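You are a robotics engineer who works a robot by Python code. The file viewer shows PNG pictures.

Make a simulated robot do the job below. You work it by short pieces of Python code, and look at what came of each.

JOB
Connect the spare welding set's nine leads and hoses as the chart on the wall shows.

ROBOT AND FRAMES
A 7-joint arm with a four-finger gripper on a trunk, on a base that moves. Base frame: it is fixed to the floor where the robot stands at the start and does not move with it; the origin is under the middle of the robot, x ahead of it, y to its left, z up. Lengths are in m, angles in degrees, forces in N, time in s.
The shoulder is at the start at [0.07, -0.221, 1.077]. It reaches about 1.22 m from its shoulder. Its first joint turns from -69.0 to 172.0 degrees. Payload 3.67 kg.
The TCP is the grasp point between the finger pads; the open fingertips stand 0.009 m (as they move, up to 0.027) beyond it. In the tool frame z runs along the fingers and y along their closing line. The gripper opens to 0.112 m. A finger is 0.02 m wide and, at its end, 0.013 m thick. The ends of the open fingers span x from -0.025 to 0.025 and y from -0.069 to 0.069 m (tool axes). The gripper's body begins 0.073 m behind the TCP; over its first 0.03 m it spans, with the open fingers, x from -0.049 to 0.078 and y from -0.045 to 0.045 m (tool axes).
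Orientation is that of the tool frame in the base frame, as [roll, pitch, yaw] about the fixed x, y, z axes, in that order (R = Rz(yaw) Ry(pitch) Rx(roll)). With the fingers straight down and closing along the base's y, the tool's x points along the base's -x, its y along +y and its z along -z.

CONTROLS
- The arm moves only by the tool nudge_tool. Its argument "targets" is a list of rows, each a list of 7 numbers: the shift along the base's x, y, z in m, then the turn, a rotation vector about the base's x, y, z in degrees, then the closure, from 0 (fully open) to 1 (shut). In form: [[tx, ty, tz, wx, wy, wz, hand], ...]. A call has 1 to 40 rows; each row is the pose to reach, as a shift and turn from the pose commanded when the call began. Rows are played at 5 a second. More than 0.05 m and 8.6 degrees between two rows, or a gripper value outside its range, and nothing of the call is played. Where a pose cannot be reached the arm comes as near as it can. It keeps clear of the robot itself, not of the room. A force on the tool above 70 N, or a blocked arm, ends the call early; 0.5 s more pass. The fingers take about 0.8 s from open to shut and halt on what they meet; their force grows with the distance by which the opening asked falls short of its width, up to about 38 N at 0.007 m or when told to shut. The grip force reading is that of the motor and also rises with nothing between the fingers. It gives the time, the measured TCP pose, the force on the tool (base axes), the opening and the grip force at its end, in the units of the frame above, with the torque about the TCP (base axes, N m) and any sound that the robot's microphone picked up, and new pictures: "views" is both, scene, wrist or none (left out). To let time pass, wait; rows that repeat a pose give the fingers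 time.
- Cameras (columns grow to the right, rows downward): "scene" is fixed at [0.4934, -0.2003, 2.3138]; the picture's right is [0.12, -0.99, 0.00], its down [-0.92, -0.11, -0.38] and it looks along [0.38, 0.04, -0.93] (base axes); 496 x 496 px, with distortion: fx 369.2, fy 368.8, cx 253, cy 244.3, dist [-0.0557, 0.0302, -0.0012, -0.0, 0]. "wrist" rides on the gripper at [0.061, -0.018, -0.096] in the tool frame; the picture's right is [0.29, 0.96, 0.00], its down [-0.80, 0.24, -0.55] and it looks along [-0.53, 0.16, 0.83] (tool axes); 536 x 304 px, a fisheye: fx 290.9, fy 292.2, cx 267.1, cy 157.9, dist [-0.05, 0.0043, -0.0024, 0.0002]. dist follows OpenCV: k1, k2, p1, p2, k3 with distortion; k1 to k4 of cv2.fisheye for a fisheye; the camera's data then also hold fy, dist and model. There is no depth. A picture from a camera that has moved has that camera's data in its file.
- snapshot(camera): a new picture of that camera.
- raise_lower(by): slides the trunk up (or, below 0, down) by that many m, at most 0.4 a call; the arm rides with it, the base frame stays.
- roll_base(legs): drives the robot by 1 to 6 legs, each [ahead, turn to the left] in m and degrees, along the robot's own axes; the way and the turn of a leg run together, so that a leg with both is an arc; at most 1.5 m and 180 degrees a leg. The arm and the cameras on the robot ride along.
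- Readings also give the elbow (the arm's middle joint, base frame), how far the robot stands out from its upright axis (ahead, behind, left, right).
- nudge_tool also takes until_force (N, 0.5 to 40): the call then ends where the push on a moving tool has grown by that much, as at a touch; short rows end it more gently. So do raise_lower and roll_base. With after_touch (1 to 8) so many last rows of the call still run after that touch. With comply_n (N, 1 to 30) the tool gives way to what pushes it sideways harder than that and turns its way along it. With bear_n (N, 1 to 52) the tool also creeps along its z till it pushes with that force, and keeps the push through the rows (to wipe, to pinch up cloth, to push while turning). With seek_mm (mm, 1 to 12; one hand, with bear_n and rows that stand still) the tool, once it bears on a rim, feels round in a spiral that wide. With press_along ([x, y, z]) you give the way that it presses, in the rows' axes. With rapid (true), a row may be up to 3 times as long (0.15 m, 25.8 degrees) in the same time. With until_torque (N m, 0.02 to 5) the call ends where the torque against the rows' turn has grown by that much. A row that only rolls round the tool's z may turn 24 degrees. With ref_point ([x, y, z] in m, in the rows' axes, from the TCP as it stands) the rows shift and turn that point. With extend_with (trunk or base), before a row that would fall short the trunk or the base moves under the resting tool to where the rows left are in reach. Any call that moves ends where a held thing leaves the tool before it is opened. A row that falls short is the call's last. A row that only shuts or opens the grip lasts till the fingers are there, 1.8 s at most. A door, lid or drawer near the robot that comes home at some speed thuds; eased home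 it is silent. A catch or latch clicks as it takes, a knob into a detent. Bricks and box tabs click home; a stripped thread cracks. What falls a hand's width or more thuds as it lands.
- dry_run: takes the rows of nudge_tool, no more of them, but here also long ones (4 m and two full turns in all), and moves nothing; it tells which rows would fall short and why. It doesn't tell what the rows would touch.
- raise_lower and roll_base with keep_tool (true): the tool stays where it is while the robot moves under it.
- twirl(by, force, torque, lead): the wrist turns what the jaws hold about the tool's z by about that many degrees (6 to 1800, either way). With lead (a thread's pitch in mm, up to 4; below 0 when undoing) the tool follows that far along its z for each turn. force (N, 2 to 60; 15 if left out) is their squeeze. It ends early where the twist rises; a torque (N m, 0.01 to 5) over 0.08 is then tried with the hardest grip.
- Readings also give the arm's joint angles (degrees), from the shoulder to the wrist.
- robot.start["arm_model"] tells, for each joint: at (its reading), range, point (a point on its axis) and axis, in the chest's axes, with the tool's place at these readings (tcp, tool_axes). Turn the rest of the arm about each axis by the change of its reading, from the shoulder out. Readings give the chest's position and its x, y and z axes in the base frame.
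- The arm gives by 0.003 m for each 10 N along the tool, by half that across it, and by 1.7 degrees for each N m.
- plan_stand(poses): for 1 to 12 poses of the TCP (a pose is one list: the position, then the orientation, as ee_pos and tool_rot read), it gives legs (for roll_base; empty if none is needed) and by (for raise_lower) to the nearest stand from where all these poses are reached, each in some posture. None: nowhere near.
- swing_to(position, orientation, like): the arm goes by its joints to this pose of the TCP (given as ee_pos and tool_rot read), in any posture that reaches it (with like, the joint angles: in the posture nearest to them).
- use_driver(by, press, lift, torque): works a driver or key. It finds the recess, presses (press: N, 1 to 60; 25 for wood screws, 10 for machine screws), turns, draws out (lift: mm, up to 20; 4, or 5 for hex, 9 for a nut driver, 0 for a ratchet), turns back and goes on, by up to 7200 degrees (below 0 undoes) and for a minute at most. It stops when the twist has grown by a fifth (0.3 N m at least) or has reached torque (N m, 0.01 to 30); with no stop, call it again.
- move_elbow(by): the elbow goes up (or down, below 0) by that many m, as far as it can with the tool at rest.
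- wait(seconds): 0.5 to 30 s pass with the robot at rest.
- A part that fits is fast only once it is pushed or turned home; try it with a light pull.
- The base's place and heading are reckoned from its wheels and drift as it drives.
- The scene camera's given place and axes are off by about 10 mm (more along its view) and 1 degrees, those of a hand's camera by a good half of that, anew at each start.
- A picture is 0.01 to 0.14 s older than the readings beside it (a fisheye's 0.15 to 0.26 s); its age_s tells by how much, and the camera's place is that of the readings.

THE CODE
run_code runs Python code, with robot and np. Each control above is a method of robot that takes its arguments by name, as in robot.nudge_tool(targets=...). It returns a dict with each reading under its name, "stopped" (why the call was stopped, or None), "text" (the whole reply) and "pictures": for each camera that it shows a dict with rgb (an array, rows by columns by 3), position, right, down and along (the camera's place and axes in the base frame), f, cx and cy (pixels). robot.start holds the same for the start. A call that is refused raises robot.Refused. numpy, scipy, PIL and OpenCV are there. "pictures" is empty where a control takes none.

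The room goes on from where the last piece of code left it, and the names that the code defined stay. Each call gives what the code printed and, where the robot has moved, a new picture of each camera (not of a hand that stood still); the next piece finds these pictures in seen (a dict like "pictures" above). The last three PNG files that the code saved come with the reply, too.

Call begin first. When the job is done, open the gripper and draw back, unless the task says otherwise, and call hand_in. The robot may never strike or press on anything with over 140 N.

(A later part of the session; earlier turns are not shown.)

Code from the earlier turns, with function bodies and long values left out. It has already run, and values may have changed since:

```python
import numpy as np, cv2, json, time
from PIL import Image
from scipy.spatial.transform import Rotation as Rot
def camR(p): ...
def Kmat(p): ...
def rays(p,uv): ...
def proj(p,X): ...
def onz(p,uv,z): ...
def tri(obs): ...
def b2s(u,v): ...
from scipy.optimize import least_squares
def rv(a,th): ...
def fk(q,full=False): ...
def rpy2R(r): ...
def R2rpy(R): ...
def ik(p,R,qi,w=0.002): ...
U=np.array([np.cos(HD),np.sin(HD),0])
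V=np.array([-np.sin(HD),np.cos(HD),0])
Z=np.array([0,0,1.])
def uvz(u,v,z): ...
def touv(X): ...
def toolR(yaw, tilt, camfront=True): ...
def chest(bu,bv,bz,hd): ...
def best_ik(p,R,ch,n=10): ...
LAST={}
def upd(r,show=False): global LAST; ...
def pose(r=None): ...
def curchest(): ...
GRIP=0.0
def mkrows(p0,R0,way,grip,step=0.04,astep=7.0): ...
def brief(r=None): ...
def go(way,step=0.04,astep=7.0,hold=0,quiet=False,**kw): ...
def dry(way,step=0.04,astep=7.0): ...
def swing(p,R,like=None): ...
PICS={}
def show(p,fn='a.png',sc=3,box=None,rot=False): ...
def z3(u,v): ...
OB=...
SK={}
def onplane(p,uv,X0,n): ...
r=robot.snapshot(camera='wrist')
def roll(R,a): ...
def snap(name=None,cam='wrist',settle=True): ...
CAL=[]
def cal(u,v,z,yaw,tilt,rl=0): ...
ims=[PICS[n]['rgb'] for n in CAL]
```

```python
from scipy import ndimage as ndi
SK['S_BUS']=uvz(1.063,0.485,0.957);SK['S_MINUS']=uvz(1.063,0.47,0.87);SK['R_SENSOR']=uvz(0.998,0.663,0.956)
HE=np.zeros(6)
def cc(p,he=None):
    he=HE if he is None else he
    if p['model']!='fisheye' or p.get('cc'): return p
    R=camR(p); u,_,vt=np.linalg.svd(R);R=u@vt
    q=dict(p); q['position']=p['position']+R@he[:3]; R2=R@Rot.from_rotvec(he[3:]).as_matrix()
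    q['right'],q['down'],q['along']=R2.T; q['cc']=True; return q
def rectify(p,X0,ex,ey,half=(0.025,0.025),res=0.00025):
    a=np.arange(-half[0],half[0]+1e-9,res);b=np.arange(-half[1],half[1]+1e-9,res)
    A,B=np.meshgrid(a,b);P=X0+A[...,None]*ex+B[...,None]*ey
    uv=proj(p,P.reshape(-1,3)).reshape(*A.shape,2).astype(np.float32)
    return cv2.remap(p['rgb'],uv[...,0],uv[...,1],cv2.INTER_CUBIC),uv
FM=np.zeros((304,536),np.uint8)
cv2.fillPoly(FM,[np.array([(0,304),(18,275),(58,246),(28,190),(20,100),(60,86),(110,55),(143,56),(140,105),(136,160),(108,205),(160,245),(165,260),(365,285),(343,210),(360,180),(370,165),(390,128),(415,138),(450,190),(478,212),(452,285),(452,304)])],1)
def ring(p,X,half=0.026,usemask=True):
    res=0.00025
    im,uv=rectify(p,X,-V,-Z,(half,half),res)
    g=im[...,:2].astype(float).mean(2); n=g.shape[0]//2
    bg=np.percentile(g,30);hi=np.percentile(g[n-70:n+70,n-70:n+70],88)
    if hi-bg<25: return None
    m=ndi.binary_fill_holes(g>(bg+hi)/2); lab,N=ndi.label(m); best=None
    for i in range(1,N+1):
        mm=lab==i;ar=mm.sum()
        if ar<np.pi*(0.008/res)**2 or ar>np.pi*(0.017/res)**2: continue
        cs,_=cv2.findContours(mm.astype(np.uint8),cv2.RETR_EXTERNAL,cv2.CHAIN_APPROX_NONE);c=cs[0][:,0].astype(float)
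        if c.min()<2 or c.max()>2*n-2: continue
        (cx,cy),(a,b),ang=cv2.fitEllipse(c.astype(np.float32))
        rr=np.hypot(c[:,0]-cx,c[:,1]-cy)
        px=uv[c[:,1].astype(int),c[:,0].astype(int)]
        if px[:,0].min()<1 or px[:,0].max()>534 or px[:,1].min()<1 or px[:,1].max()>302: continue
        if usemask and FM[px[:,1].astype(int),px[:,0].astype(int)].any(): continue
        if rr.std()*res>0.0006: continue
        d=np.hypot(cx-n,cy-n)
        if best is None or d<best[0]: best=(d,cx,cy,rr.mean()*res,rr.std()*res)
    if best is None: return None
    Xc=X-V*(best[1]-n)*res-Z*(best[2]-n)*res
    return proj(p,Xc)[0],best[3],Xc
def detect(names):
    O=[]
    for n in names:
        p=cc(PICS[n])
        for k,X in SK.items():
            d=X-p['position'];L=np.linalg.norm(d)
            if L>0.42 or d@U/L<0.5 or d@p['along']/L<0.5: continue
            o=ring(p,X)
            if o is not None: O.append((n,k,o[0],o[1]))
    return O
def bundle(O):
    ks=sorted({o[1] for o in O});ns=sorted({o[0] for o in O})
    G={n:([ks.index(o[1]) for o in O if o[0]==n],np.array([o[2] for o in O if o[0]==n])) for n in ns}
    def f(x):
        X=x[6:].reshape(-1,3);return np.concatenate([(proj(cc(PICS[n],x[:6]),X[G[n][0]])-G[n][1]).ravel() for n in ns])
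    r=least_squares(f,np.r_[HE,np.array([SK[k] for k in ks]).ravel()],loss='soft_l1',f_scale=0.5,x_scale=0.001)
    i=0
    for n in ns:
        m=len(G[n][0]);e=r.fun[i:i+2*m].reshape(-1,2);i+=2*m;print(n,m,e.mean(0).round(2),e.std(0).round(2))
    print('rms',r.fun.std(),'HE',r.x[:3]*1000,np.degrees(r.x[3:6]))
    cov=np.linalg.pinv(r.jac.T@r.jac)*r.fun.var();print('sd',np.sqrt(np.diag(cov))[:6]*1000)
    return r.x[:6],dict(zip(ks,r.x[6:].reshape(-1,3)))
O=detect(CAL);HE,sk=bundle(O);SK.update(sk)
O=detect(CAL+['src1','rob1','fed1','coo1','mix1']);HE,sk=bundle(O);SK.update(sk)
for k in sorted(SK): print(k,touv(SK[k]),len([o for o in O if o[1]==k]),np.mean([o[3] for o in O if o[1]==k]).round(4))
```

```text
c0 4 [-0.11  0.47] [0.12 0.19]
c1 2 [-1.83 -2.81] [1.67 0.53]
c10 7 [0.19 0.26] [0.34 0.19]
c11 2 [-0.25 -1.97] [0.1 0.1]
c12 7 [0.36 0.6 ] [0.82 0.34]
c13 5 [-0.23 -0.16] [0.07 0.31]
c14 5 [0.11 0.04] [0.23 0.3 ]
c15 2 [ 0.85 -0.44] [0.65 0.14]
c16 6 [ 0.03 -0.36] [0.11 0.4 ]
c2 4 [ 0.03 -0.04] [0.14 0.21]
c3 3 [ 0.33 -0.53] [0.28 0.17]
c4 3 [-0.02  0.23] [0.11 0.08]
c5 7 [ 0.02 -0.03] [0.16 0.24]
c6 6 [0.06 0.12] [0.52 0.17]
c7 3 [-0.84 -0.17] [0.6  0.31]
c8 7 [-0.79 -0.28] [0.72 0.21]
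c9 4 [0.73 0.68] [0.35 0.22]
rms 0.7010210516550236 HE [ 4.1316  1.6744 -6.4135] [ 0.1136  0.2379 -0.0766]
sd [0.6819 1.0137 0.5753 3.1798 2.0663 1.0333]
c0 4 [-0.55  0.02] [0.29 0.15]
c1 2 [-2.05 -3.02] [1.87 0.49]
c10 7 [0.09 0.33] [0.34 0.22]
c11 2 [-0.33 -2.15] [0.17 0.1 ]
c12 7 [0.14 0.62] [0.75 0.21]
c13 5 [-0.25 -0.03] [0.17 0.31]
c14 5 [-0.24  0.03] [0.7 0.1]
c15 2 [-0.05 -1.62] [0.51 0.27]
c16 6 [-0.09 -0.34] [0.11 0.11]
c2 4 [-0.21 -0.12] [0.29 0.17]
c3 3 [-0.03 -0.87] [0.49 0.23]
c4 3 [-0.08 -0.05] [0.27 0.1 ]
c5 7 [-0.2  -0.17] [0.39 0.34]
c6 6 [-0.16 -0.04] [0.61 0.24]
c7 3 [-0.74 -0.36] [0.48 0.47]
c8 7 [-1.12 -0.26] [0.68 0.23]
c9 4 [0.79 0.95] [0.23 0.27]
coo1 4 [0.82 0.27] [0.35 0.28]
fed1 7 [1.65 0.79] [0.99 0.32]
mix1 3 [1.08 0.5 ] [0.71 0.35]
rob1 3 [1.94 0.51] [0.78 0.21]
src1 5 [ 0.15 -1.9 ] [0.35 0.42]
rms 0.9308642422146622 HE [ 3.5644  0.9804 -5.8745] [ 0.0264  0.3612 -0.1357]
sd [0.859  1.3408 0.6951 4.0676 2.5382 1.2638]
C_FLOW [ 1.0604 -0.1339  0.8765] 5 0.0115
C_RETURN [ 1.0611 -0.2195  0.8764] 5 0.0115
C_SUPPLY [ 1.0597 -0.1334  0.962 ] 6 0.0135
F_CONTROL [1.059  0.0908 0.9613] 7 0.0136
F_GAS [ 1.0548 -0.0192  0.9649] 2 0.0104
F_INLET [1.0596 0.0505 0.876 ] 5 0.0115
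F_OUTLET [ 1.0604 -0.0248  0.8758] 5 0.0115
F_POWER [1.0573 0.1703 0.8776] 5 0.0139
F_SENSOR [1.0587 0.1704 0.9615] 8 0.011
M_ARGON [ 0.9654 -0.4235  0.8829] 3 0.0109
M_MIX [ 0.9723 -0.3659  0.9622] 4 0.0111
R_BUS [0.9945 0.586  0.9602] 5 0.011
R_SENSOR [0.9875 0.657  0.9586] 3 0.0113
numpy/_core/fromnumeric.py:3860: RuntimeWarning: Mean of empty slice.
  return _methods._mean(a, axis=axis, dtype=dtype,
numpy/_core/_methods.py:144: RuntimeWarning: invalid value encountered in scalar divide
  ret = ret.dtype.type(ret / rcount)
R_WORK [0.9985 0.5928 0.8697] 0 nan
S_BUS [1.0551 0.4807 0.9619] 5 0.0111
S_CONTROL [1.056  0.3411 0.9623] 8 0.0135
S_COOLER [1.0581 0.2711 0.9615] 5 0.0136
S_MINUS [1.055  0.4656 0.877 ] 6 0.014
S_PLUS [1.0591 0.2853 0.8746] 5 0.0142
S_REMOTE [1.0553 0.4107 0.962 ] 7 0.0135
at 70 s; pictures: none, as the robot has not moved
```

```python
for i in range(4):
    p=snap();q=cc(p)
    print(LAST['time'],LAST['ee_pos'],LAST['tool_rot'],p['position'],p['along'],[ring(q,SK[k])[0].round(2) for k in ('R_BUS','S_MINUS')])
SK['R_WORK']=uvz(0.993,0.586,0.876)
def bundle2(O,sp=0.0005,sr=0.2,verbose=True):
    ks=sorted({o[1] for o in O});ns=sorted({o[0] for o in O})
    G={n:([ks.index(o[1]) for o in O if o[0]==n],np.array([o[2] for o in O if o[0]==n])) for n in ns}
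    nk=len(ks)*3
    def f(x):
        X=x[6:6+nk].reshape(-1,3);D=x[6+nk:].reshape(-1,6)
        e=[(proj(cc(PICS[n],x[:6]+D[i]),X[G[n][0]])-G[n][1]).ravel()/0.15 for i,n in enumerate(ns)]
        return np.concatenate(e+[(D[:,:3]/sp).ravel(),(D[:,3:]/np.radians(sr)).ravel(),x[:3]/0.006,x[3:6]/0.01])
    r=least_squares(f,np.r_[HE,np.array([SK[k] for k in ks]).ravel(),np.zeros(6*len(ns))],loss='soft_l1',f_scale=2,x_scale=0.001)
    i=0;D=r.x[6+nk:].reshape(-1,6)
    for j,n in enumerate(ns):
        m=len(G[n][0]);e=r.fun[i:i+2*m].reshape(-1,2)*0.15;i+=2*m
        if verbose: print(n,m,e.std().round(2),(D[j,:3]*1000).round(1),np.degrees(D[j,3:]).round(2))
    print('HE',r.x[:3]*1000,np.degrees(r.x[3:6]))
    cov=np.linalg.pinv(r.jac.T@r.jac);print('sd',np.sqrt(np.diag(cov))[:6]*1000)
    return r.x[:6],dict(zip(ks,r.x[6:6+nk].reshape(-1,3)))
O=detect(CAL+['src1','rob1','fed1','coo1','mix1']);HE,sk=bundle2(O);SK.update(sk)
for k in sorted(SK): print(k,touv(SK[k]),len([o for o in O if o[1]==k]),np.mean([o[3] for o in O if o[1]==k]).round(4))
```

```text
71.0 [1.0217, 0.2228, 0.9907] [-130.7, -58.6, -65.0] [0.9522 0.2274 1.0819] [ 0.5999 -0.0422 -0.799 ] [array([278.79,  50.69]), array([394.92,  86.51])]
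71.5 [1.0218, 0.2228, 0.9907] [-130.7, -58.6, -65.0] [0.9522 0.2274 1.0819] [ 0.5999 -0.0421 -0.799 ] [array([278.93,  50.73]), array([394.99,  86.55])]
72.0 [1.0218, 0.2228, 0.9907] [-130.7, -58.6, -65.0] [0.9522 0.2273 1.0819] [ 0.5999 -0.0422 -0.799 ] [array([278.93,  50.7 ]), array([394.97,  86.54])]
72.5 [1.0218, 0.2228, 0.9907] [-130.7, -58.6, -65.0] [0.9522 0.2273 1.0819] [ 0.5999 -0.0422 -0.799 ] [array([278.93,  50.71]), array([394.98,  86.54])]
c0 4 0.09 [-0.6  0.2  0.4] [ 0.06  0.01 -0.05]
c1 2 0.36 [-1.  -1.  -1.1] [ 0.19 -0.63  0.05]
c10 7 0.04 [0.2 0.2 0.1] [-0.08  0.03 -0.01]
c11 2 0.05 [-0.4 -0.6  0.3] [ 0.36 -0.12 -0.1 ]
c12 7 0.04 [0.5 0.1 0.8] [-0.17  0.06  0.02]
c13 4 0.02 [-0.5 -0.1 -0.2] [ 0.03 -0.15 -0.09]
c14 5 0.04 [-0.9  0.2  0. ] [-0.04  0.01 -0.08]
c15 2 0.04 [ 0.1 -0.4 -0.3] [0.27 0.06 0.03]
c16 6 0.04 [-0.2 -0.1 -0.2] [-0.01 -0.12  0.01]
c2 4 0.04 [-0.1 -0.1  0. ] [-0.02 -0.05  0.09]
c3 3 0.03 [-0.1 -0.1 -0. ] [ 0.09  0.07 -0.03]
c4 3 0.06 [-0.   0.3 -0.8] [-0.06  0.01  0.1 ]
c5 7 0.05 [ 0.1 -0.1 -0.4] [-0.13  0.01 -0.01]
c6 6 0.03 [ 0.  -0.2  0.5] [ 0.01 -0.05  0.03]
c7 3 0.07 [-0.8 -0.4  0.2] [ 0.04 -0.15 -0.1 ]
c8 7 0.05 [-0.8 -0.1 -0.1] [-0.07  0.02  0.  ]
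c9 4 0.05 [ 0.3  0.6 -0.4] [-0.19  0.15  0.04]
coo1 4 0.07 [ 0.8  0.3 -0.5] [-0.07  0.11  0.07]
fed1 7 0.08 [1.9 0.8 0.6] [-0.08  0.14 -0.04]
mix1 3 0.11 [0.6 0.5 0.3] [-0.08  0.15 -0.02]
rob1 3 0.05 [1.9 0.3 0.8] [-0.1   0.07 -0.07]
src1 5 0.05 [ 0.3 -0.6 -0.2] [0.22 0.12 0.13]
HE [ 3.5026  2.8705 -6.4835] [ 0.2366  0.2901 -0.0943]
sd [0.5388 0.6605 0.7602 2.4327 1.2385 1.1064]
C_FLOW [ 1.0589 -0.1338  0.8767] 5 0.0115
C_RETURN [ 1.0598 -0.2189  0.8765] 5 0.0115
C_SUPPLY [ 1.0588 -0.134   0.9615] 6 0.0134
F_CONTROL [1.0572 0.0904 0.9614] 7 0.0135
F_GAS [ 1.0582 -0.0245  0.9614] 2 0.0107
F_INLET [1.0577 0.0507 0.8764] 5 0.0116
F_OUTLET [ 1.0583 -0.0244  0.8764] 5 0.0115
F_POWER [1.0566 0.1707 0.8765] 5 0.0139
F_SENSOR [1.0566 0.1704 0.9614] 8 0.011
M_ARGON [ 0.9755 -0.4272  0.8714] 3 0.0107
M_MIX [ 0.9719 -0.3654  0.9612] 4 0.0111
R_BUS [0.9918 0.5863 0.961 ] 5 0.0111
R_SENSOR [0.9827 0.6559 0.961 ] 3 0.0114
R_WORK [0.993 0.586 0.876] 0 nan
S_BUS [1.0545 0.481  0.9611] 5 0.011
S_CONTROL [1.0556 0.3405 0.9612] 8 0.0135
S_COOLER [1.0559 0.2705 0.9614] 5 0.0136
S_MINUS [1.0545 0.4662 0.8759] 5 0.014
S_PLUS [1.0558 0.2857 0.8763] 5 0.0142
S_REMOTE [1.055  0.4107 0.9612] 7 0.0135
at 73 s; pictures: scene, wrist
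```

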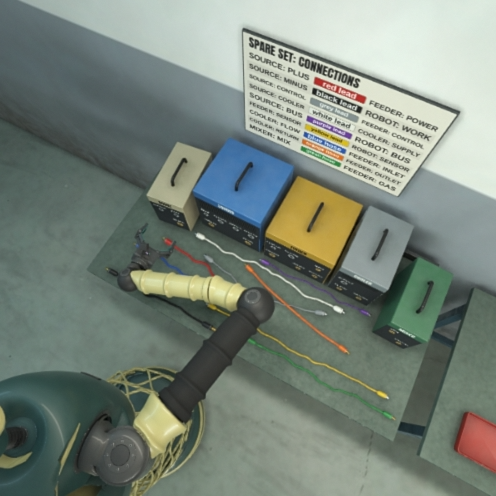

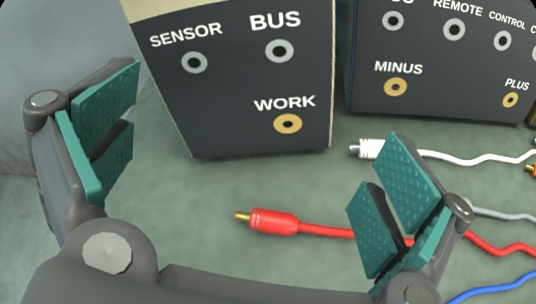

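```python
BY=dict(R=7.4,S=0.43,F=0.43,C=0.43,M=0.0)
def nrm(k):
    a=np.radians(BY[k[0]]);n=np.cos(a)*U+np.sin(a)*V;return n,np.cross(Z,n)
def ring(p,k,half=0.026,usemask=True,X=None,tol=0.0006):
    res=0.00025;X=SK[k] if X is None else X;n_,l=nrm(k)
    im,uv=rectify(p,X,-l,-Z,(half,half),res)
    g=im[...,:2].astype(float).mean(2); n=g.shape[0]//2
    bg=np.percentile(g,30);hi=np.percentile(g[n-70:n+70,n-70:n+70],88)
    if hi-bg<25: return None
    m=ndi.binary_fill_holes(g>(bg+hi)/2); lab,N=ndi.label(m); best=None
    for i in range(1,N+1):
        mm=lab==i;ar=mm.sum()
        if ar<np.pi*(0.008/res)**2 or ar>np.pi*(0.017/res)**2: continue
        cs,_=cv2.findContours(mm.astype(np.uint8),cv2.RETR_EXTERNAL,cv2.CHAIN_APPROX_NONE);c=cs[0][:,0].astype(float)
        if c.min()<2 or c.max()>2*n-2: continue
        (cx,cy),(a,b),ang=cv2.fitEllipse(c.astype(np.float32))
        rr=np.hypot(c[:,0]-cx,c[:,1]-cy)
        px=uv[c[:,1].astype(int),c[:,0].astype(int)]
        if px[:,0].min()<1 or px[:,0].max()>534 or px[:,1].min()<1 or px[:,1].max()>302: continue
        if usemask and FM[px[:,1].astype(int),px[:,0].astype(int)].any(): continue
        if rr.std()*res>tol: continue
        d=np.hypot(cx-n,cy-n)
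        if best is None or d<best[0]: best=(d,cx,cy,rr.mean()*res,rr.std()*res)
    if best is None: return None
    Xc=X-l*(best[1]-n)*res-Z*(best[2]-n)*res
    return proj(p,Xc)[0],best[3],Xc,best[4]
def detect(names,tol=0.0006):
    O=[]
    for n in names:
        p=cc(PICS[n])
        for k,X in SK.items():
            d=X-p['position'];L=np.linalg.norm(d)
            if L>0.42 or d@nrm(k)[0]/L<0.4 or d@p['along']/L<0.5: continue
            o=ring(p,k,tol=tol)
            if o is not None: O.append((n,k,o[0],o[1]))
    return O
for b,k,ns in (('M','M_MIX',['c0','c1','mix1']),('M','M_ARGON',['c0','c1','mix1']),('R','R_WORK',['c13','c14','c16','rob1']),('R','R_BUS',['c13','c14','c16','rob1'])):
    old=BY[b]
    for y in range(-12,13,3):
        BY[b]=y;o=[ring(cc(PICS[n]),k,tol=0.003) for n in ns];print(k,y,[None if x is None else round(x[3]*1000,2) for x in o])
    BY[b]=old
```

```text
M_MIX -12 [np.float64(0.46), np.float64(0.56), np.float64(0.46)]
M_MIX -9 [np.float64(0.34), np.float64(0.45), np.float64(0.35)]
M_MIX -6 [np.float64(0.22), np.float64(0.31), np.float64(0.25)]
M_MIX -3 [np.float64(0.12), np.float64(0.18), np.float64(0.17)]
M_MIX 0 [np.float64(0.1), np.float64(0.12), np.float64(0.15)]
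M_MIX 3 [np.float64(0.19), np.float64(0.25), np.float64(0.2)]
M_MIX 6 [np.float64(0.3), np.float64(0.45), np.float64(0.29)]
M_MIX 9 [np.float64(0.42), np.float64(0.69), np.float64(0.41)]
M_MIX 12 [np.float64(0.55), np.float64(0.96), np.float64(0.54)]
M_ARGON -12 [np.float64(0.83), np.float64(0.82), np.float64(0.75)]
M_ARGON -9 [np.float64(0.63), np.float64(0.62), np.float64(0.59)]
M_ARGON -6 [np.float64(0.44), np.float64(0.4), np.float64(0.42)]
M_ARGON -3 [np.float64(0.26), np.float64(0.19), np.float64(0.27)]
M_ARGON 0 [np.float64(0.19), np.float64(0.19), np.float64(0.23)]
M_ARGON 3 [np.float64(0.34), np.float64(0.47), np.float64(0.36)]
M_ARGON 6 [np.float64(0.57), np.float64(0.82), np.float64(0.56)]
M_ARGON 9 [np.float64(0.83), np.float64(1.21), np.float64(0.78)]
M_ARGON 12 [np.float64(1.11), np.float64(1.68), np.float64(1.03)]
R_WORK -12 [np.float64(2.11), np.float64(1.88), np.float64(1.87), np.float64(2.2)]
R_WORK -9 [np.float64(1.72), np.float64(1.62), np.float64(1.56), np.float64(1.9)]
R_WORK -6 [np.float64(1.36), np.float64(1.35), np.float64(1.26), np.float64(1.57)]
R_WORK -3 [np.float64(1.02), np.float64(1.08), np.float64(0.96), np.float64(1.24)]
R_WORK 0 [np.float64(0.72), np.float64(0.79), np.float64(0.68), np.float64(0.9)]
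R_WORK 3 [np.float64(0.43), np.float64(0.49), np.float64(0.42), np.float64(0.56)]
R_WORK 6 [np.float64(0.19), np.float64(0.21), np.float64(0.18), np.float64(0.24)]
R_WORK 9 [np.float64(0.21), np.float64(0.26), np.float64(0.21), np.float64(0.32)]
R_WORK 12 [np.float64(0.42), np.float64(0.6), np.float64(0.46), np.float64(0.69)]
R_BUS -12 [np.float64(1.04), np.float64(0.89), np.float64(0.89), np.float64(1.1)]
R_BUS -9 [np.float64(0.83), np.float64(0.78), np.float64(0.75), np.float64(0.96)]
R_BUS -6 [np.float64(0.64), np.float64(0.66), np.float64(0.6), np.float64(0.81)]
R_BUS -3 [np.float64(0.47), np.float64(0.54), np.float64(0.46), np.float64(0.63)]
R_BUS 0 [np.float64(0.32), np.float64(0.41), np.float64(0.32), np.float64(0.47)]
R_BUS 3 [np.float64(0.19), np.float64(0.26), np.float64(0.21), np.float64(0.31)]
R_BUS 6 [np.float64(0.09), np.float64(0.12), np.float64(0.11), np.float64(0.14)]
R_BUS 9 [np.float64(0.13), np.float64(0.12), np.float64(0.12), np.float64(0.15)]
R_BUS 12 [np.float64(0.22), np.float64(0.3), np.float64(0.22), np.float64(0.34)]
at 73 s; pictures: none, as the robot has not moved
```

```python
BY.update(R=7.3,M=-0.7)
SK['M_ARGON']=uvz(0.971,-0.425,0.876)
O=detect(CAL+['src1','rob1','fed1','coo1','mix1']);HE,sk=bundle2(O,verbose=False);SK.update(sk)
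for k in sorted(SK): print(k,touv(SK[k]),len([o for o in O if o[1]==k]),np.mean([o[3] for o in O if o[1]==k]).round(4))
def top(p,c,z,half=(0.06,0.04),res=0.0002):
    return rectify(cc(p),uvz(c[0],c[1],z),-V,-U,half,res)[0]
ims=[]
for z in (0.835,0.84,0.845):
    ims.append(np.hstack([top(PICS[n],(0.895,0.585),z,res=0.00025) for n in ('c13','c14','c16')]))
Image.fromarray(np.vstack(ims)).save('a.png')
```

```text
HE [ 3.6832  2.4937 -6.634 ] [ 0.1823  0.2988 -0.0831]
sd [0.4941 0.6021 0.7072 2.2565 1.1804 1.0788]
C_FLOW [ 1.059  -0.1341  0.8768] 5 0.0115
C_RETURN [ 1.0599 -0.2192  0.8765] 7 0.0115
C_SUPPLY [ 1.059  -0.1343  0.9616] 7 0.0135
F_CONTROL [1.0574 0.0903 0.9617] 7 0.0135
F_GAS [ 1.0583 -0.0246  0.9616] 2 0.0109
F_INLET [1.0577 0.0505 0.8767] 6 0.0115
F_OUTLET [ 1.0583 -0.0245  0.8766] 5 0.0115
F_POWER [1.0566 0.1706 0.8768] 6 0.014
F_SENSOR [1.0567 0.1703 0.9616] 8 0.011
M_ARGON [ 0.9753 -0.4273  0.8717] 3 0.011
M_MIX [ 0.9718 -0.3656  0.9615] 4 0.0111
R_BUS [0.9918 0.586  0.9612] 6 0.0111
R_SENSOR [0.9829 0.6557 0.9612] 3 0.0111
R_WORK [0.9916 0.5862 0.8762] 6 0.0142
S_BUS [1.0546 0.4809 0.9613] 5 0.0111
S_CONTROL [1.0557 0.3404 0.9615] 8 0.0136
S_COOLER [1.056  0.2703 0.9616] 5 0.0135
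S_MINUS [1.0546 0.466  0.8762] 6 0.014
S_PLUS [1.0559 0.2856 0.8765] 5 0.014
S_REMOTE [1.0551 0.4106 0.9614] 7 0.0136
at 73 s; pictures: a.png
```

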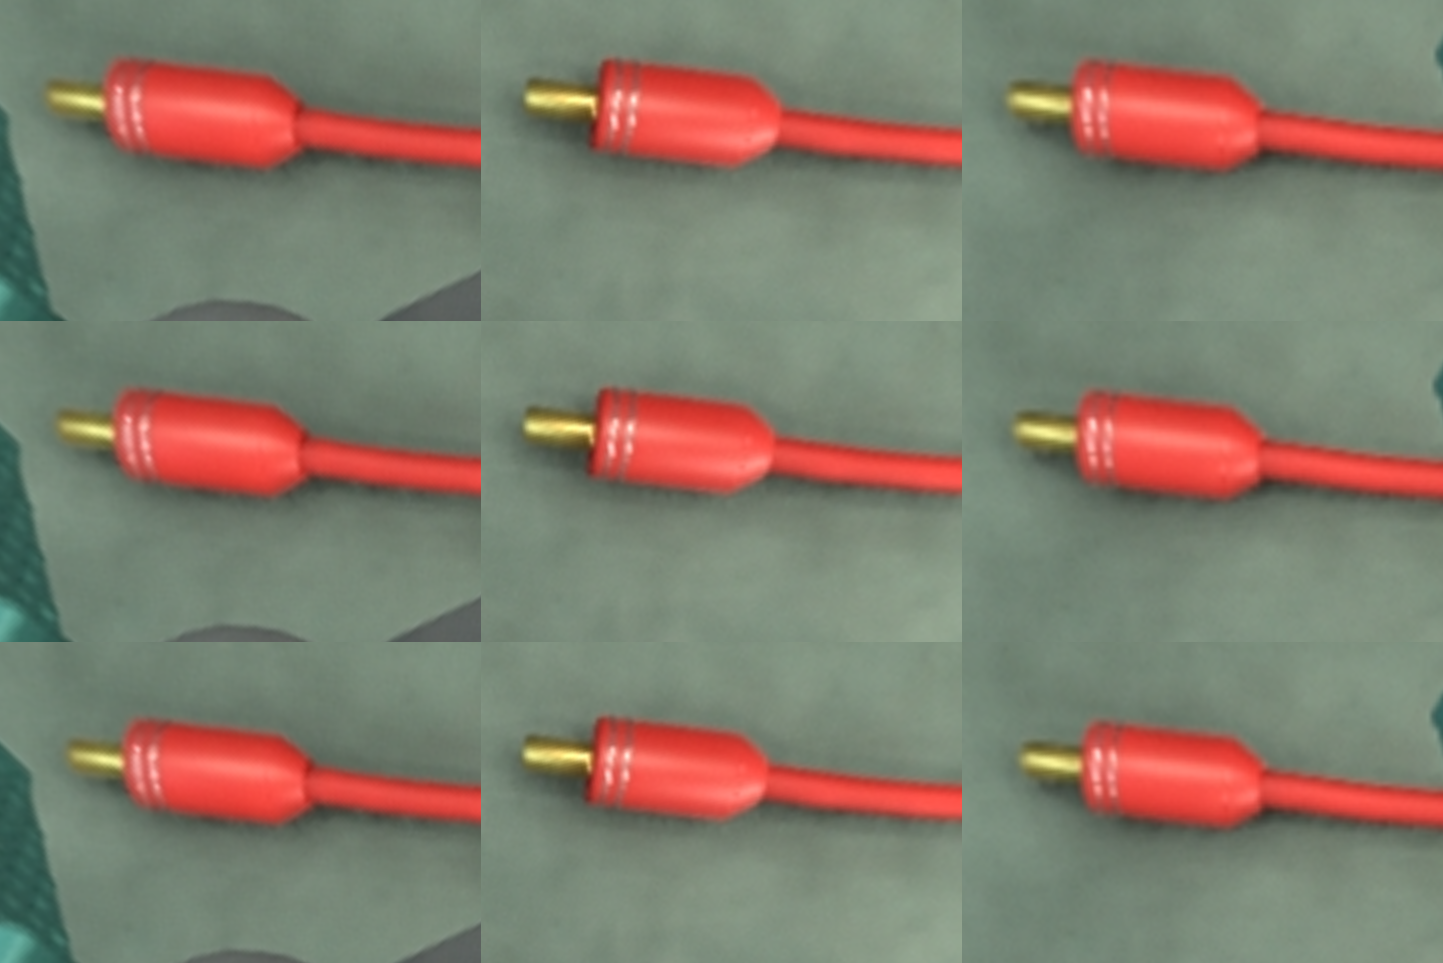

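```python
def grip(c,n=1,**kw):
    global GRIP
    GRIP=float(c); r=upd(robot.nudge_tool(targets=[[0,0,0,0,0,0,GRIP]]*n,**kw)); return r
go((uvz(0.88,0.5,0.98),toolR(0,55)))
ims=[]
for c in (0.5,0.65,0.8,1.0):
    grip(c,2);p=snap('g%d'%(c*100));print(c,LAST['grip_width'],LAST['gripper_force']);ims.append(p['rgb'][20:304,100:440])
show(np.vstack([np.hstack(ims[:2]),np.hstack(ims[2:])]),'a.png',2.3)
```

```text
t 73.8 uvz [0.8801 0.4993 0.9796] F [ 0.1 -1.3 -0.7] T [0.04 0.01 0.02] w 0.112 0.0 q [90.7, 30.1, 69.3, 121.0, 26.9, 90.2, 111.7] stop None 
0.5 0.0566 0.0
0.65 0.0397 0.1
0.8 0.0223 0.1
1.0 0.0 27.5
at 79 s; pictures: scene, wrist, a.png
```

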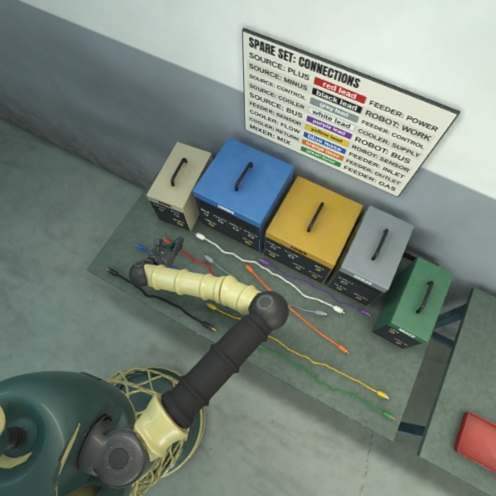

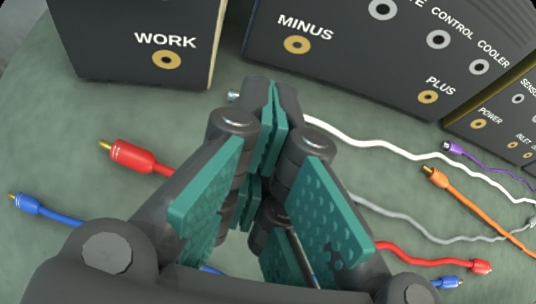

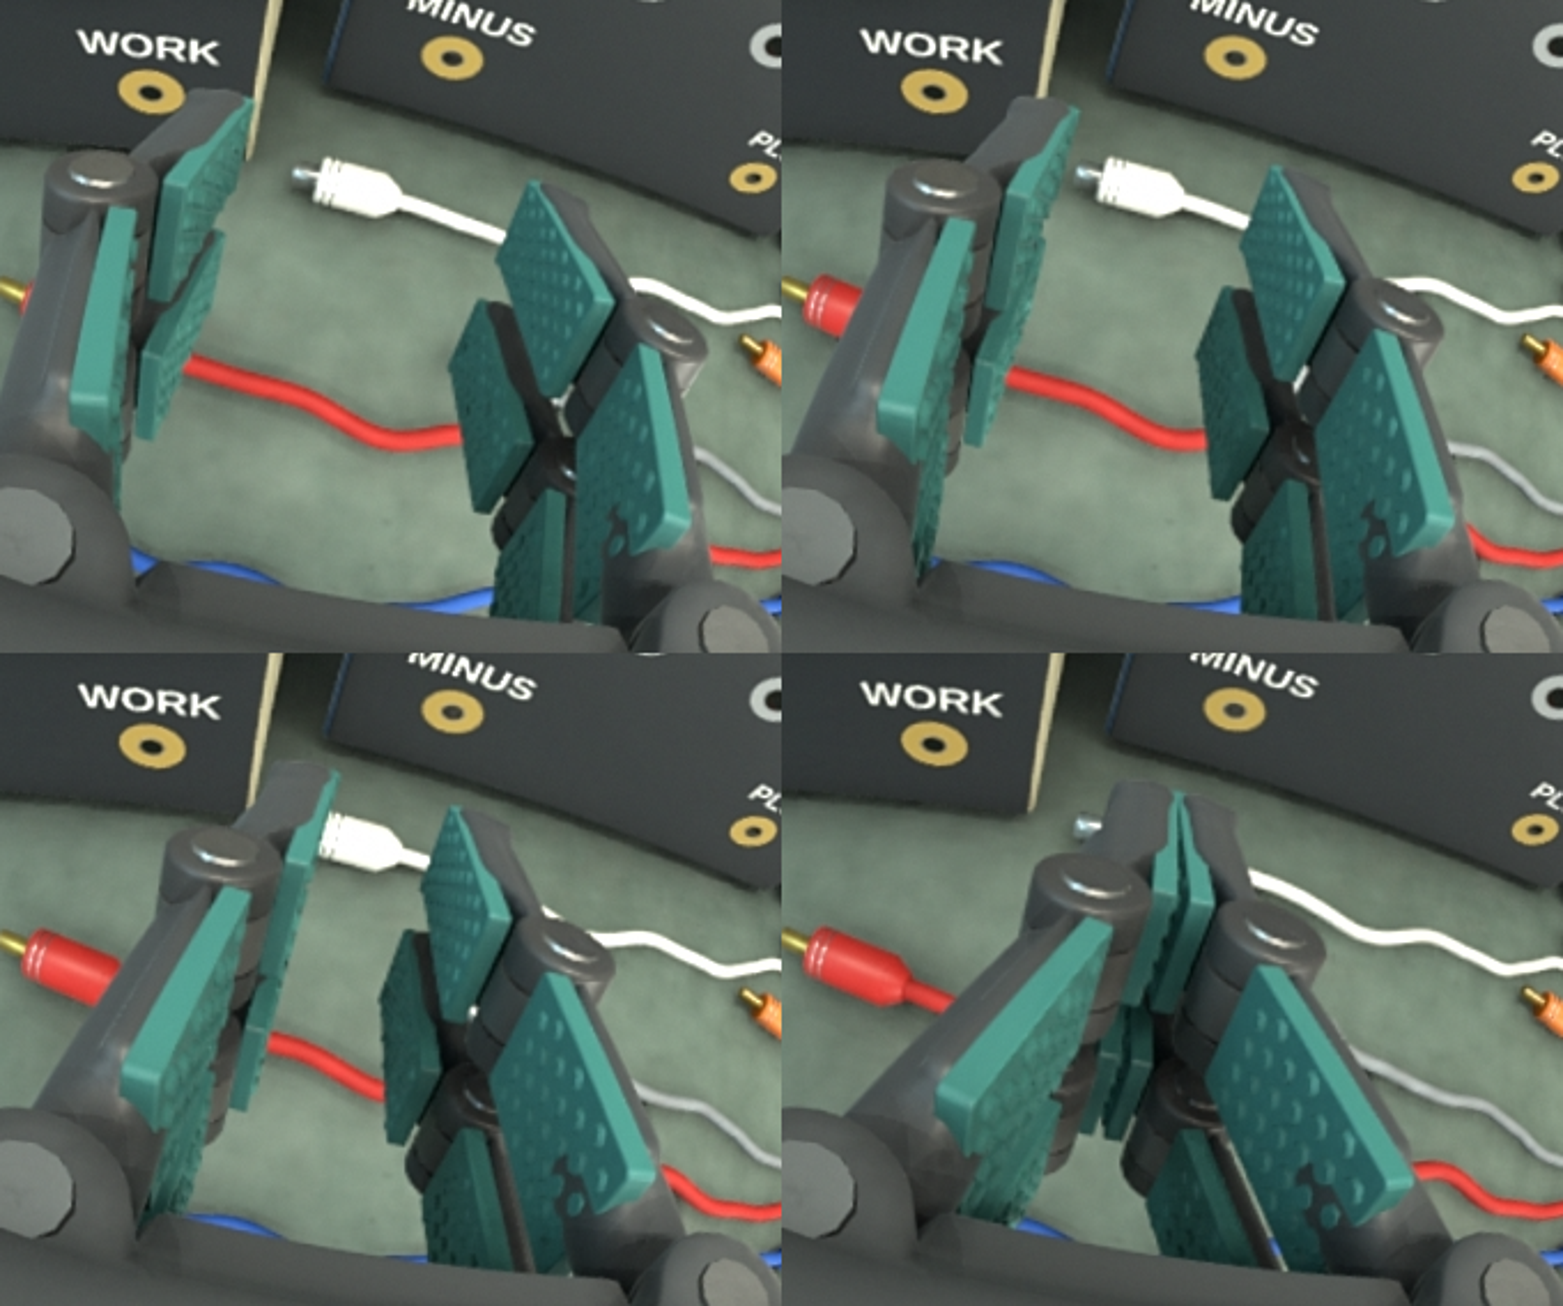

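```python
def intool(p):
    q=dict(cc(p));tp,tR=p['tool'];q['position']=tR.T@(q['position']-tp)
    for k in('right','down','along'): q[k]=tR.T@q[k]
    return q
def m2p(x,y): return (100+((x%782)+0.5)/2.3-0.5,20+((y%653)+0.5)/2.3-0.5)
ex,ey,ez=np.eye(3)
for n,pts in dict(g80=[(455,807,.025),(421,884,.005),(497,921,.025),(455,1022,.005),(403,933,-.005),(380,998,-.025),(390,1143,-.025),(341,772,.025)],
   g65=[(1272,168,.025),(1240,243,.005),(1327,286,.025),(1219,287,-.005),(1195,353,-.025),(1213,497,-.025),(1079,108,.025)],
   g50=[(530,182,.025),(495,258,.005),(596,303,.025),(475,300,-.005),(448,365,-.025),(475,511,-.025),(255,99,.025)],g100=[(1179,793,.025)]).items():
    q=intool(PICS[n]);print(n,PICS[n]['w']/2)
    for x,y,X in pts: print('  ',onplane(q,m2p(x,y),ex*X,ex)[0])
q=intool(PICS['rob1'])
for uv,X in(((1172,394),.025),((1117,495),.005),((1087,546),-.005),((1037,630),-.025),((422,180),.025)): print(onplane(q,z3(*uv),ex*X,ex)[0])
print(q['position'])
```

```text
g80 0.01115
   [0.025  0.0113 0.0236]
   [0.005  0.0108 0.027 ]
   [ 0.025   0.0126 -0.0226]
   [ 0.005   0.0139 -0.0203]
   [-0.005   0.0097  0.0218]
   [-0.025   0.0105  0.0247]
   [-0.025   0.0124 -0.0204]
   [ 0.025  -0.0126  0.0252]
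g65 0.01985
   [0.025  0.0189 0.0196]
   [0.005  0.0198 0.0245]
   [ 0.025   0.0203 -0.0253]
   [-0.005   0.0181  0.0211]
   [-0.025   0.0193  0.0233]
   [-0.025   0.0211 -0.0213]
   [ 0.025  -0.0209  0.0227]
g50 0.0283
   [0.025  0.0288 0.0218]
   [0.005  0.0292 0.0244]
   [ 0.025   0.03   -0.0241]
   [-0.005   0.0279  0.0217]
   [-0.025   0.0289  0.0234]
   [-0.025   0.0309 -0.0219]
   [ 0.025  -0.0292  0.0242]
g100 0.0
   [ 0.025  -0.0006  0.0222]
[0.025  0.0569 0.0053]
[0.005  0.0575 0.0063]
[-0.005   0.0565  0.0049]
[-0.025   0.0569  0.0053]
[ 0.025  -0.0573  0.0066]
[ 0.0636 -0.0148 -0.1046]
at 79 s; pictures: none, as the robot has not moved
```

```python
def lab(im,t):
    im=np.ascontiguousarray(im);cv2.putText(im,t,(4,16),0,0.55,(255,255,0),1)
    return im
def grid(im,res,step=0.01):
    im=np.ascontiguousarray(im);h,w=im.shape[:2];s_=step/res
    for i in range(-20,21):
        for j in range(-20,21):
            x=int(round((w-1)/2+i*s_));y=int(round((h-1)/2+j*s_))
            if 0<=x<w and 0<=y<h: cv2.circle(im,(x,y),2 if (i,j)==(0,0) else 1,(0,255,255),-1)
    return im
L=[('c3',(0.965,-0.165),'whtR'),('c3',(0.918,-0.105),'gryR'),('c0',(1.005,-0.26),'purR'),('c7',(1.005,0.19),'purL'),('c9',(0.95,0.235),'orgL'),('c11',(0.91,0.405),'gryL'),('c12',(0.98,0.485),'whtL'),('c15',(0.81,0.69),'bluL'),('c8',(0.95,0.235),'orgL')]
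ims=[lab(grid(top(PICS[n],c,0.834,(0.05,0.03),0.0002),0.0002),t) for n,c,t in L]
Image.fromarray(np.vstack([np.hstack(ims[i:i+3]) for i in (0,3,6)])).save('a.png')
```

```text
at 79 s; pictures: a.png
```

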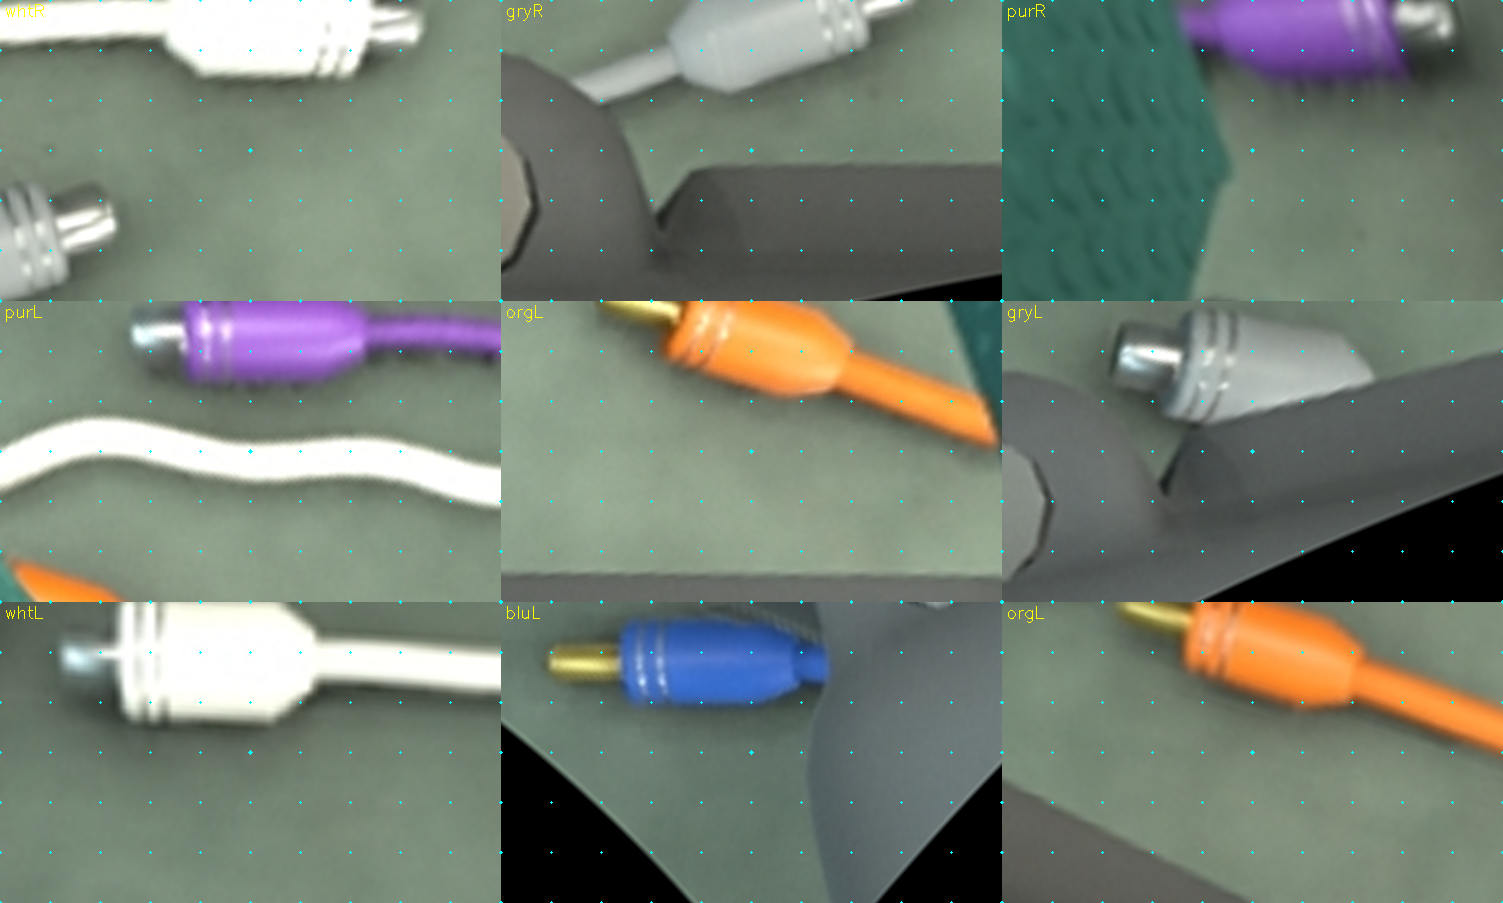

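```python
def TR(yaw,tilt=11): return toolR(yaw,tilt,False)
def myik(P,R,qi,dz=0):
    c,C=curchest();c=c+Z*dz; return ik(C.T@(P-c),C.T@R,np.array(qi,float))
for dz in (0,-0.12):
  print('dz',dz)
  for P in [(1.02,0.65,0.9),(1.02,0.3,0.9),(1.02,0,0.9),(0.94,-0.37,0.98),(0.7,0.75,0.85),(0.68,0.27,0.85),(0.7,-0.47,0.85),(0.75,0.2,1.3)]:
    out=[]
    for yaw in (-90,0,90):
        q,e=myik(uvz(*P),TR(yaw),[130,10,25,90,-30,-50,0+yaw*0.8],dz);out.append((q.round().astype(int).tolist(),round(e,2)))
    print(P,out)
```

```text
dz 0
(1.02, 0.65, 0.9) [([99, 4, 55, 75, -90, -65, -172], np.float64(0.88)), ([115, -18, 13, 70, -18, -35, 46], np.float64(0.0)), ([102, 5, 47, 67, -51, -50, -36], np.float64(0.0))]
(1.02, 0.3, 0.9) [([123, 5, 7, 102, -90, -20, -172], np.float64(0.84)), ([123, 5, 3, 94, -20, -19, 25], np.float64(0.0)), ([110, 36, 39, 88, -57, -46, -49], np.float64(0.0))]
(1.02, 0, 0.9) [([112, -3, -37, 86, -139, 39, -127], np.float64(0.0)), ([127, 32, -4, 91, -31, -23, 8], np.float64(0.0)), ([115, 56, 32, 82, -55, -53, -74], np.float64(0.0))]
(0.94, -0.37, 0.98) [([115, 24, -51, 72, -141, 47, -149], np.float64(0.0)), ([145, 60, -16, 73, -36, -44, -21], np.float64(0.0)), ([128, 73, 23, 59, -53, -74, -108], np.float64(0.0))]
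(0.7, 0.75, 0.85) [([104, -12, 52, 88, -69, -61, -172], np.float64(0.0)), ([119, -23, 37, 98, -69, -32, 110], np.float64(0.0)), ([112, -11, 42, 99, -69, -28, 11], np.float64(0.0))]
(0.68, 0.27, 0.85) [([125, 8, 11, 132, -98, -25, -161], np.float64(0.0)), ([126, -4, 0, 138, -1, 22, 14], np.float64(0.0)), ([124, 35, 15, 134, -113, -22, 14], np.float64(0.0))]
(0.7, -0.47, 0.85) [([122, 43, -49, 86, -140, 26, -172], np.float64(0.0)), ([165, 66, -53, 84, -20, -27, -48], np.float64(0.0)), ([170, 74, -47, 73, -33, -53, -129], np.float64(0.0))]
(0.75, 0.2, 1.3) [([109, 60, 100, 125, -68, -115, -172], np.float64(0.74)), ([170, 52, 28, 127, -61, -73, 60], np.float64(0.0)), ([159, 62, 41, 122, -53, -80, -33], np.float64(0.0))]
dz -0.12
(1.02, 0.65, 0.9) [([102, 8, 68, 77, -90, -78, -172], np.float64(0.94)), ([124, -15, 17, 73, -17, -42, 44], np.float64(0.0)), ([110, 7, 50, 70, -48, -56, -35], np.float64(0.0))]
(1.02, 0.3, 0.9) [([133, 10, 11, 107, -90, -28, -172], np.float64(1.03)), ([133, 7, 5, 96, -21, -28, 26], np.float64(0.0)), ([119, 37, 40, 90, -55, -54, -49], np.float64(0.0))]
(1.02, 0, 0.9) [([121, -5, -40, 88, -144, 45, -125], np.float64(0.0)), ([138, 31, -6, 94, -31, -31, 8], np.float64(0.0)), ([127, 57, 30, 84, -55, -62, -72], np.float64(0.0))]
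(0.94, -0.37, 0.98) [([123, 22, -56, 72, -146, 54, -148], np.float64(0.0)), ([156, 55, -21, 73, -34, -52, -21], np.float64(0.0)), ([143, 72, 19, 59, -56, -83, -105], np.float64(0.0))]
(0.7, 0.75, 0.85) [([109, -7, 61, 92, -68, -71, -172], np.float64(0.0)), ([134, -23, 39, 102, -47, -32, 94], np.float64(0.0)), ([120, -5, 50, 103, -63, -36, 7], np.float64(0.0))]
(0.68, 0.27, 0.85) [([132, 32, 28, 138, -90, -53, -172], np.float64(0.11)), ([144, -4, 0, 143, -5, 9, 19], np.float64(0.0)), ([141, 38, 14, 139, -84, -27, -9], np.float64(0.0))]
(0.7, -0.47, 0.85) [([131, 36, -59, 90, -141, 33, -172], np.float64(0.0)), ([170, 55, -58, 88, -13, -33, -51], np.float64(0.0)), ([170, 62, -52, 77, -22, -56, -134], np.float64(0.0))]
(0.75, 0.2, 1.3) [([123, 58, 97, 117, -59, -115, -172], np.float64(0.89)), ([170, 52, 40, 118, -54, -86, 57], np.float64(0.0)), ([160, 59, 50, 113, -46, -91, -34], np.float64(0.0))]
at 79 s; pictures: none, as the robot has not moved
```

```python
GRIP=0.0
go((uvz(0.86,0.5,1.27),toolR(0,45)))
P=uvz(0.8,0.5,1.22);q,e=myik(P,TR(0),[160,5,25,105,-30,-50,40]);print(q,e)
swing(P,TR(0),q)
S1=snap('S1','scene')
```

```text
t 81.2 uvz [0.8605 0.5004 1.2701] F [-0.2 -0.5  0.3] T [ 0.   -0.03 -0.02] w 0.1117 0.0 q [109.9, 33.1, 88.0, 120.6, 63.9, 94.5, 96.0] stop None 
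[158.3427  -0.2823  25.7167 114.0486 -24.2666 -39.4062  52.0244] 9.22071149591019e-07
t 86.1 uvz [0.8017 0.4987 1.2198] F [-0.5  0.4 -0.7] T [ 0.03 -0.01  0.  ] w 0.1117 0.1 q [157.9, 0.4, 26.1, 113.9, -25.2, -39.9, 52.5] stop None
at 87 s; pictures: scene, wrist
```

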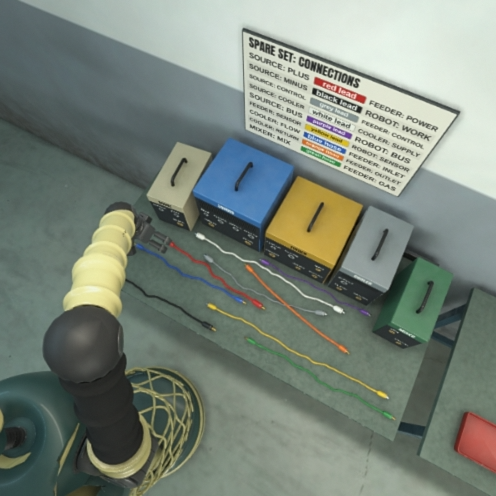

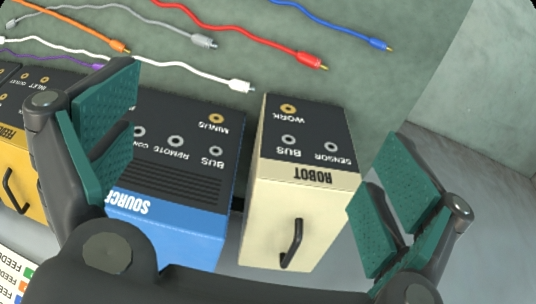

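```python
def wid(w): return float(np.clip(1-w/0.1125,0,1))
GRIP=wid(0.02)
go([(uvz(0.755,0.5,0.95),TR(0,0)),(uvz(0.755,0.5,0.868),TR(0,0))],hold=2)
def touch(d,f=3,step=0.004,quiet=False,**kw):
    p0,R0=pose();n=int(np.ceil(np.linalg.norm(d)/step))
    rows=[[*(float(x) for x in np.array(d)*i/n),0,0,0,GRIP] for i in range(1,n+1)]
    r=upd(robot.nudge_tool(targets=rows,until_force=f,**kw))
    if not quiet: brief()
    return r
def wait(t=0.5,quiet=False):
    r=upd(robot.wait(seconds=t))
    if not quiet: brief()
    return r
wait()
r=touch(-Z*0.03,3,0.002);print(r['text']);wait()
```

```text
t 89.2 uvz [0.7537 0.5015 0.8689] F [-1.4 -0.1  0.7] T [0.01 0.01 0.04] w 0.02 0.1 q [127.4, -12.8, 16.6, 114.2, -26.2, -13.2, 56.4] stop None 
t 89.7 uvz [0.7541 0.5016 0.8688] F [ 0.9  1.1 -0.7] T [-0.02 -0.03  0.02] w 0.02 0.0 q [127.4, -12.9, 16.6, 114.2, -26.2, -13.2, 56.4] stop None 
t 92.7 uvz [0.7541 0.5011 0.8468] F [-1.  -0.6  0.4] T [ 0.01  0.05 -0.04] w 0.02 0.2 q [125.2, -13.8, 15.6, 113.2, -26.1, -11.8, 56.3] stop stopped in row 12: the force on the tool changed by as much as was asked; the commanded pose now lies on the row's line, as far along as the tool got 
time: 92.7
ee_pos: [0.885, 0.1914, 0.8468]
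tool_rot: [179.9, 0.4, 158.5]
force: [-1.1, -0.2, 0.4]
torque: [0.03, 0.04, -0.04]
grip_width: 0.02
gripper_force: 0.2
joint angles: [125.2, -13.8, 15.6, 113.2, -26.1, -11.8, 56.3]
elbow: [0.7652, 0.1312, 1.5292]
joints allow a turn about the tool's z of: [70.0, -270.0]
trunk travel left (down, up): [-0.718, 0.122]
robot x, y, heading: [0.2912, 0.3107, -10.9]
stands out: [0.673, 0.28, 0.3, 0.303]
chest position: [0.2881, 0.3112, 1.2707]
chest axes: [[0.9822, -0.1878, -0.0001], [0.1878, 0.9822, 0.0001], [0.0001, -0.0001, 1.0]]
stopped in row 12: the force on the tool changed by as much as was asked; the commanded pose now lies on the row's line, as far along as the tool got
t 93.2 uvz [0.7541 0.5011 0.8468] F [-0.3 -0.3  0.5] T [ 0.    0.02 -0.01] w 0.02 0.2 q [125.2, -13.8, 15.6, 113.2, -26.1, -11.8, 56.3] stop None
at 93 s; pictures: scene, wrist
```

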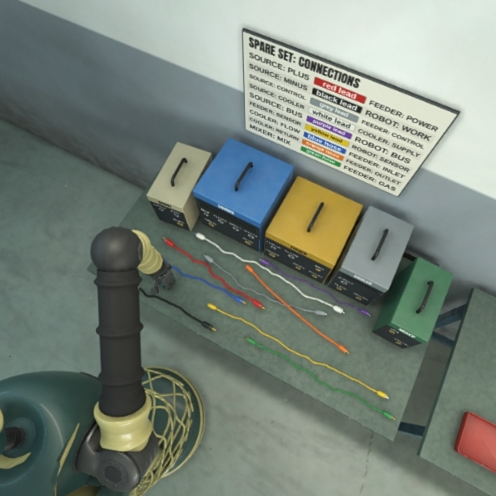

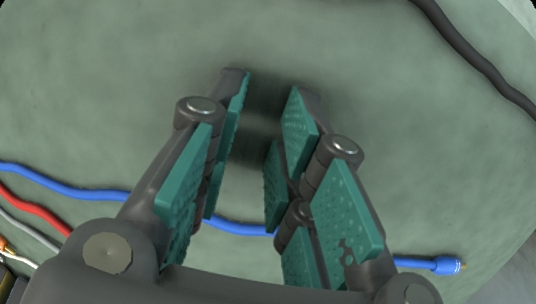

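```python
ZT=0.8215
go((uvz(0.755,0.5,0.862),TR(0,11)),hold=1);wait()
r=touch(-Z*0.02,4,0.001);wait();print(LAST['tool_rot'])
GRIP=0
go((uvz(0.755,0.5,0.87),TR(0,11)))
SV=[]
for i,v in enumerate((0.62,0.4,0.18,-0.04,-0.26,-0.42)):
    go((uvz(0.72,v,1.05),TR(0,-12)),quiet=True);SV.append(snap('sv%d'%i));brief()
def mosaic(ps,z=0.83,res=0.001,ur=(0.58,1.1),vr=(-0.58,0.88)):
    c=uvz(np.mean(ur),np.mean(vr),z);half=((vr[1]-vr[0])/2,(ur[1]-ur[0])/2);out=None
    for p in ps:
        q=cc(p);im,uv=rectify(q,c,-V,-U,half,res)
        ok=(uv[...,0]>2)&(uv[...,0]<533)&(uv[...,1]>2)&(uv[...,1]<301)&(cv2.remap(FM,uv[...,0],uv[...,1],cv2.INTER_NEAREST)==0)
        sc=np.where(ok,1000-np.hypot(uv[...,0]-267,uv[...,1]-100),0)
        if out is None: out=im*0;bs=sc*0
        m=sc>bs;out[m]=im[m];bs[m]=sc[m]
    return axes(out,res,ur,vr)
def axes(out,res,ur,vr):
    out=np.ascontiguousarray(out)
    for v in np.arange(-0.6,0.9,0.1):
        x=int((vr[1]-v)/res);cv2.putText(out,'%.1f'%v,(x-12,12),0,0.4,(255,255,0),1)
        for u in np.arange(0.6,1.11,0.1): cv2.circle(out,(x,int((ur[1]-u)/res)),1,(0,255,255),-1)
    for u in np.arange(0.6,1.11,0.1): cv2.putText(out,'%.1f'%u,(0,int((ur[1]-u)/res)+4),0,0.4,(255,255,0),1)
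    return out
Image.fromarray(mosaic(SV)).save('a.png')
```

```text
t 96.2 uvz [0.755  0.5006 0.8631] F [-0.3 -0.1  0.4] T [-0.02 -0.01 -0.02] w 0.02 0.0 q [119.6, 3.4, 30.6, 118.1, -98.8, -32.4, 118.9] stop None 
t 96.7 uvz [0.7551 0.5005 0.863 ] F [ 0.1 -0.5 -0.4] T [-0.    0.03  0.  ] w 0.02 0.1 q [119.6, 3.4, 30.6, 118.1, -98.7, -32.4, 118.8] stop None 
t 99.9 uvz [0.7559 0.5004 0.8514] F [0.5 0.3 0.6] T [ 0.04  0.01 -0.01] w 0.02 0.1 q [118.5, 3.1, 30.2, 117.5, -100.0, -32.2, 119.8] stop stopped in row 13: the force on the tool changed by as much as was asked; the commanded pose now lies on the row's line, as far along as the tool got 
t 100.4 uvz [0.7559 0.5004 0.8514] F [-0.8 -0.2  1. ] T [ 0.01  0.04 -0.04] w 0.02 0.1 q [118.5, 3.1, 30.2, 117.5, -100.0, -32.2, 119.8] stop None 
[-179.8, 10.6, 158.5]
t 101.3 uvz [0.755  0.5001 0.8704] F [-0.8 -0.1  0.3] T [ 0.01 -0.01  0.  ] w 0.1116 0.0 q [120.6, 3.3, 30.6, 118.8, -99.4, -32.4, 119.8] stop None 
t 103.5 uvz [0.7194 0.6206 1.0485] F [-0.1 -0.1  0.1] T [-0.04 -0.01 -0.01] w 0.1116 0.0 q [120.5, 10.6, 54.8, 106.1, -50.2, -58.2, 81.3] stop None 
t 106.3 uvz [0.7197 0.3969 1.0507] F [0.6 0.7 0.3] T [-0.02 -0.01  0.01] w 0.1116 0.0 q [128.3, 32.9, 44.0, 123.3, -58.1, -57.9, 74.7] stop None 
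t 109.1 uvz [0.7193 0.182  1.05  ] F [0.4 0.7 1. ] T [-0.    0.03  0.01] w 0.1116 0.0 q [141.0, 57.6, 28.4, 128.5, -67.3, -69.2, 60.0] stop None 
t 112.1 uvz [ 0.7191 -0.0393  1.0501] F [ 0.1  0.8 -0.6] T [-0.03  0.02 -0.02] w 0.1116 0.0 q [159.9, 96.6, 24.1, 121.9, -85.4, -105.6, 41.1] stop None 
t 115.1 uvz [ 0.721  -0.257   1.0523] F [-0.4 -0.5  0.2] T [ 0.    0.02 -0.02] w 0.1116 0.0 q [129.9, 104.1, 59.3, 106.7, -93.9, -112.2, 15.9] stop None 
t 117.0 uvz [ 0.7193 -0.4247  1.0481] F [ 0.2 -0.3  0.2] T [-0.02 -0.02 -0.02] w 0.1116 0.0 q [122.8, 104.4, 69.3, 91.3, -100.4, -112.6, -2.3] stop None
at 117 s; pictures: scene, wrist, a.png
```

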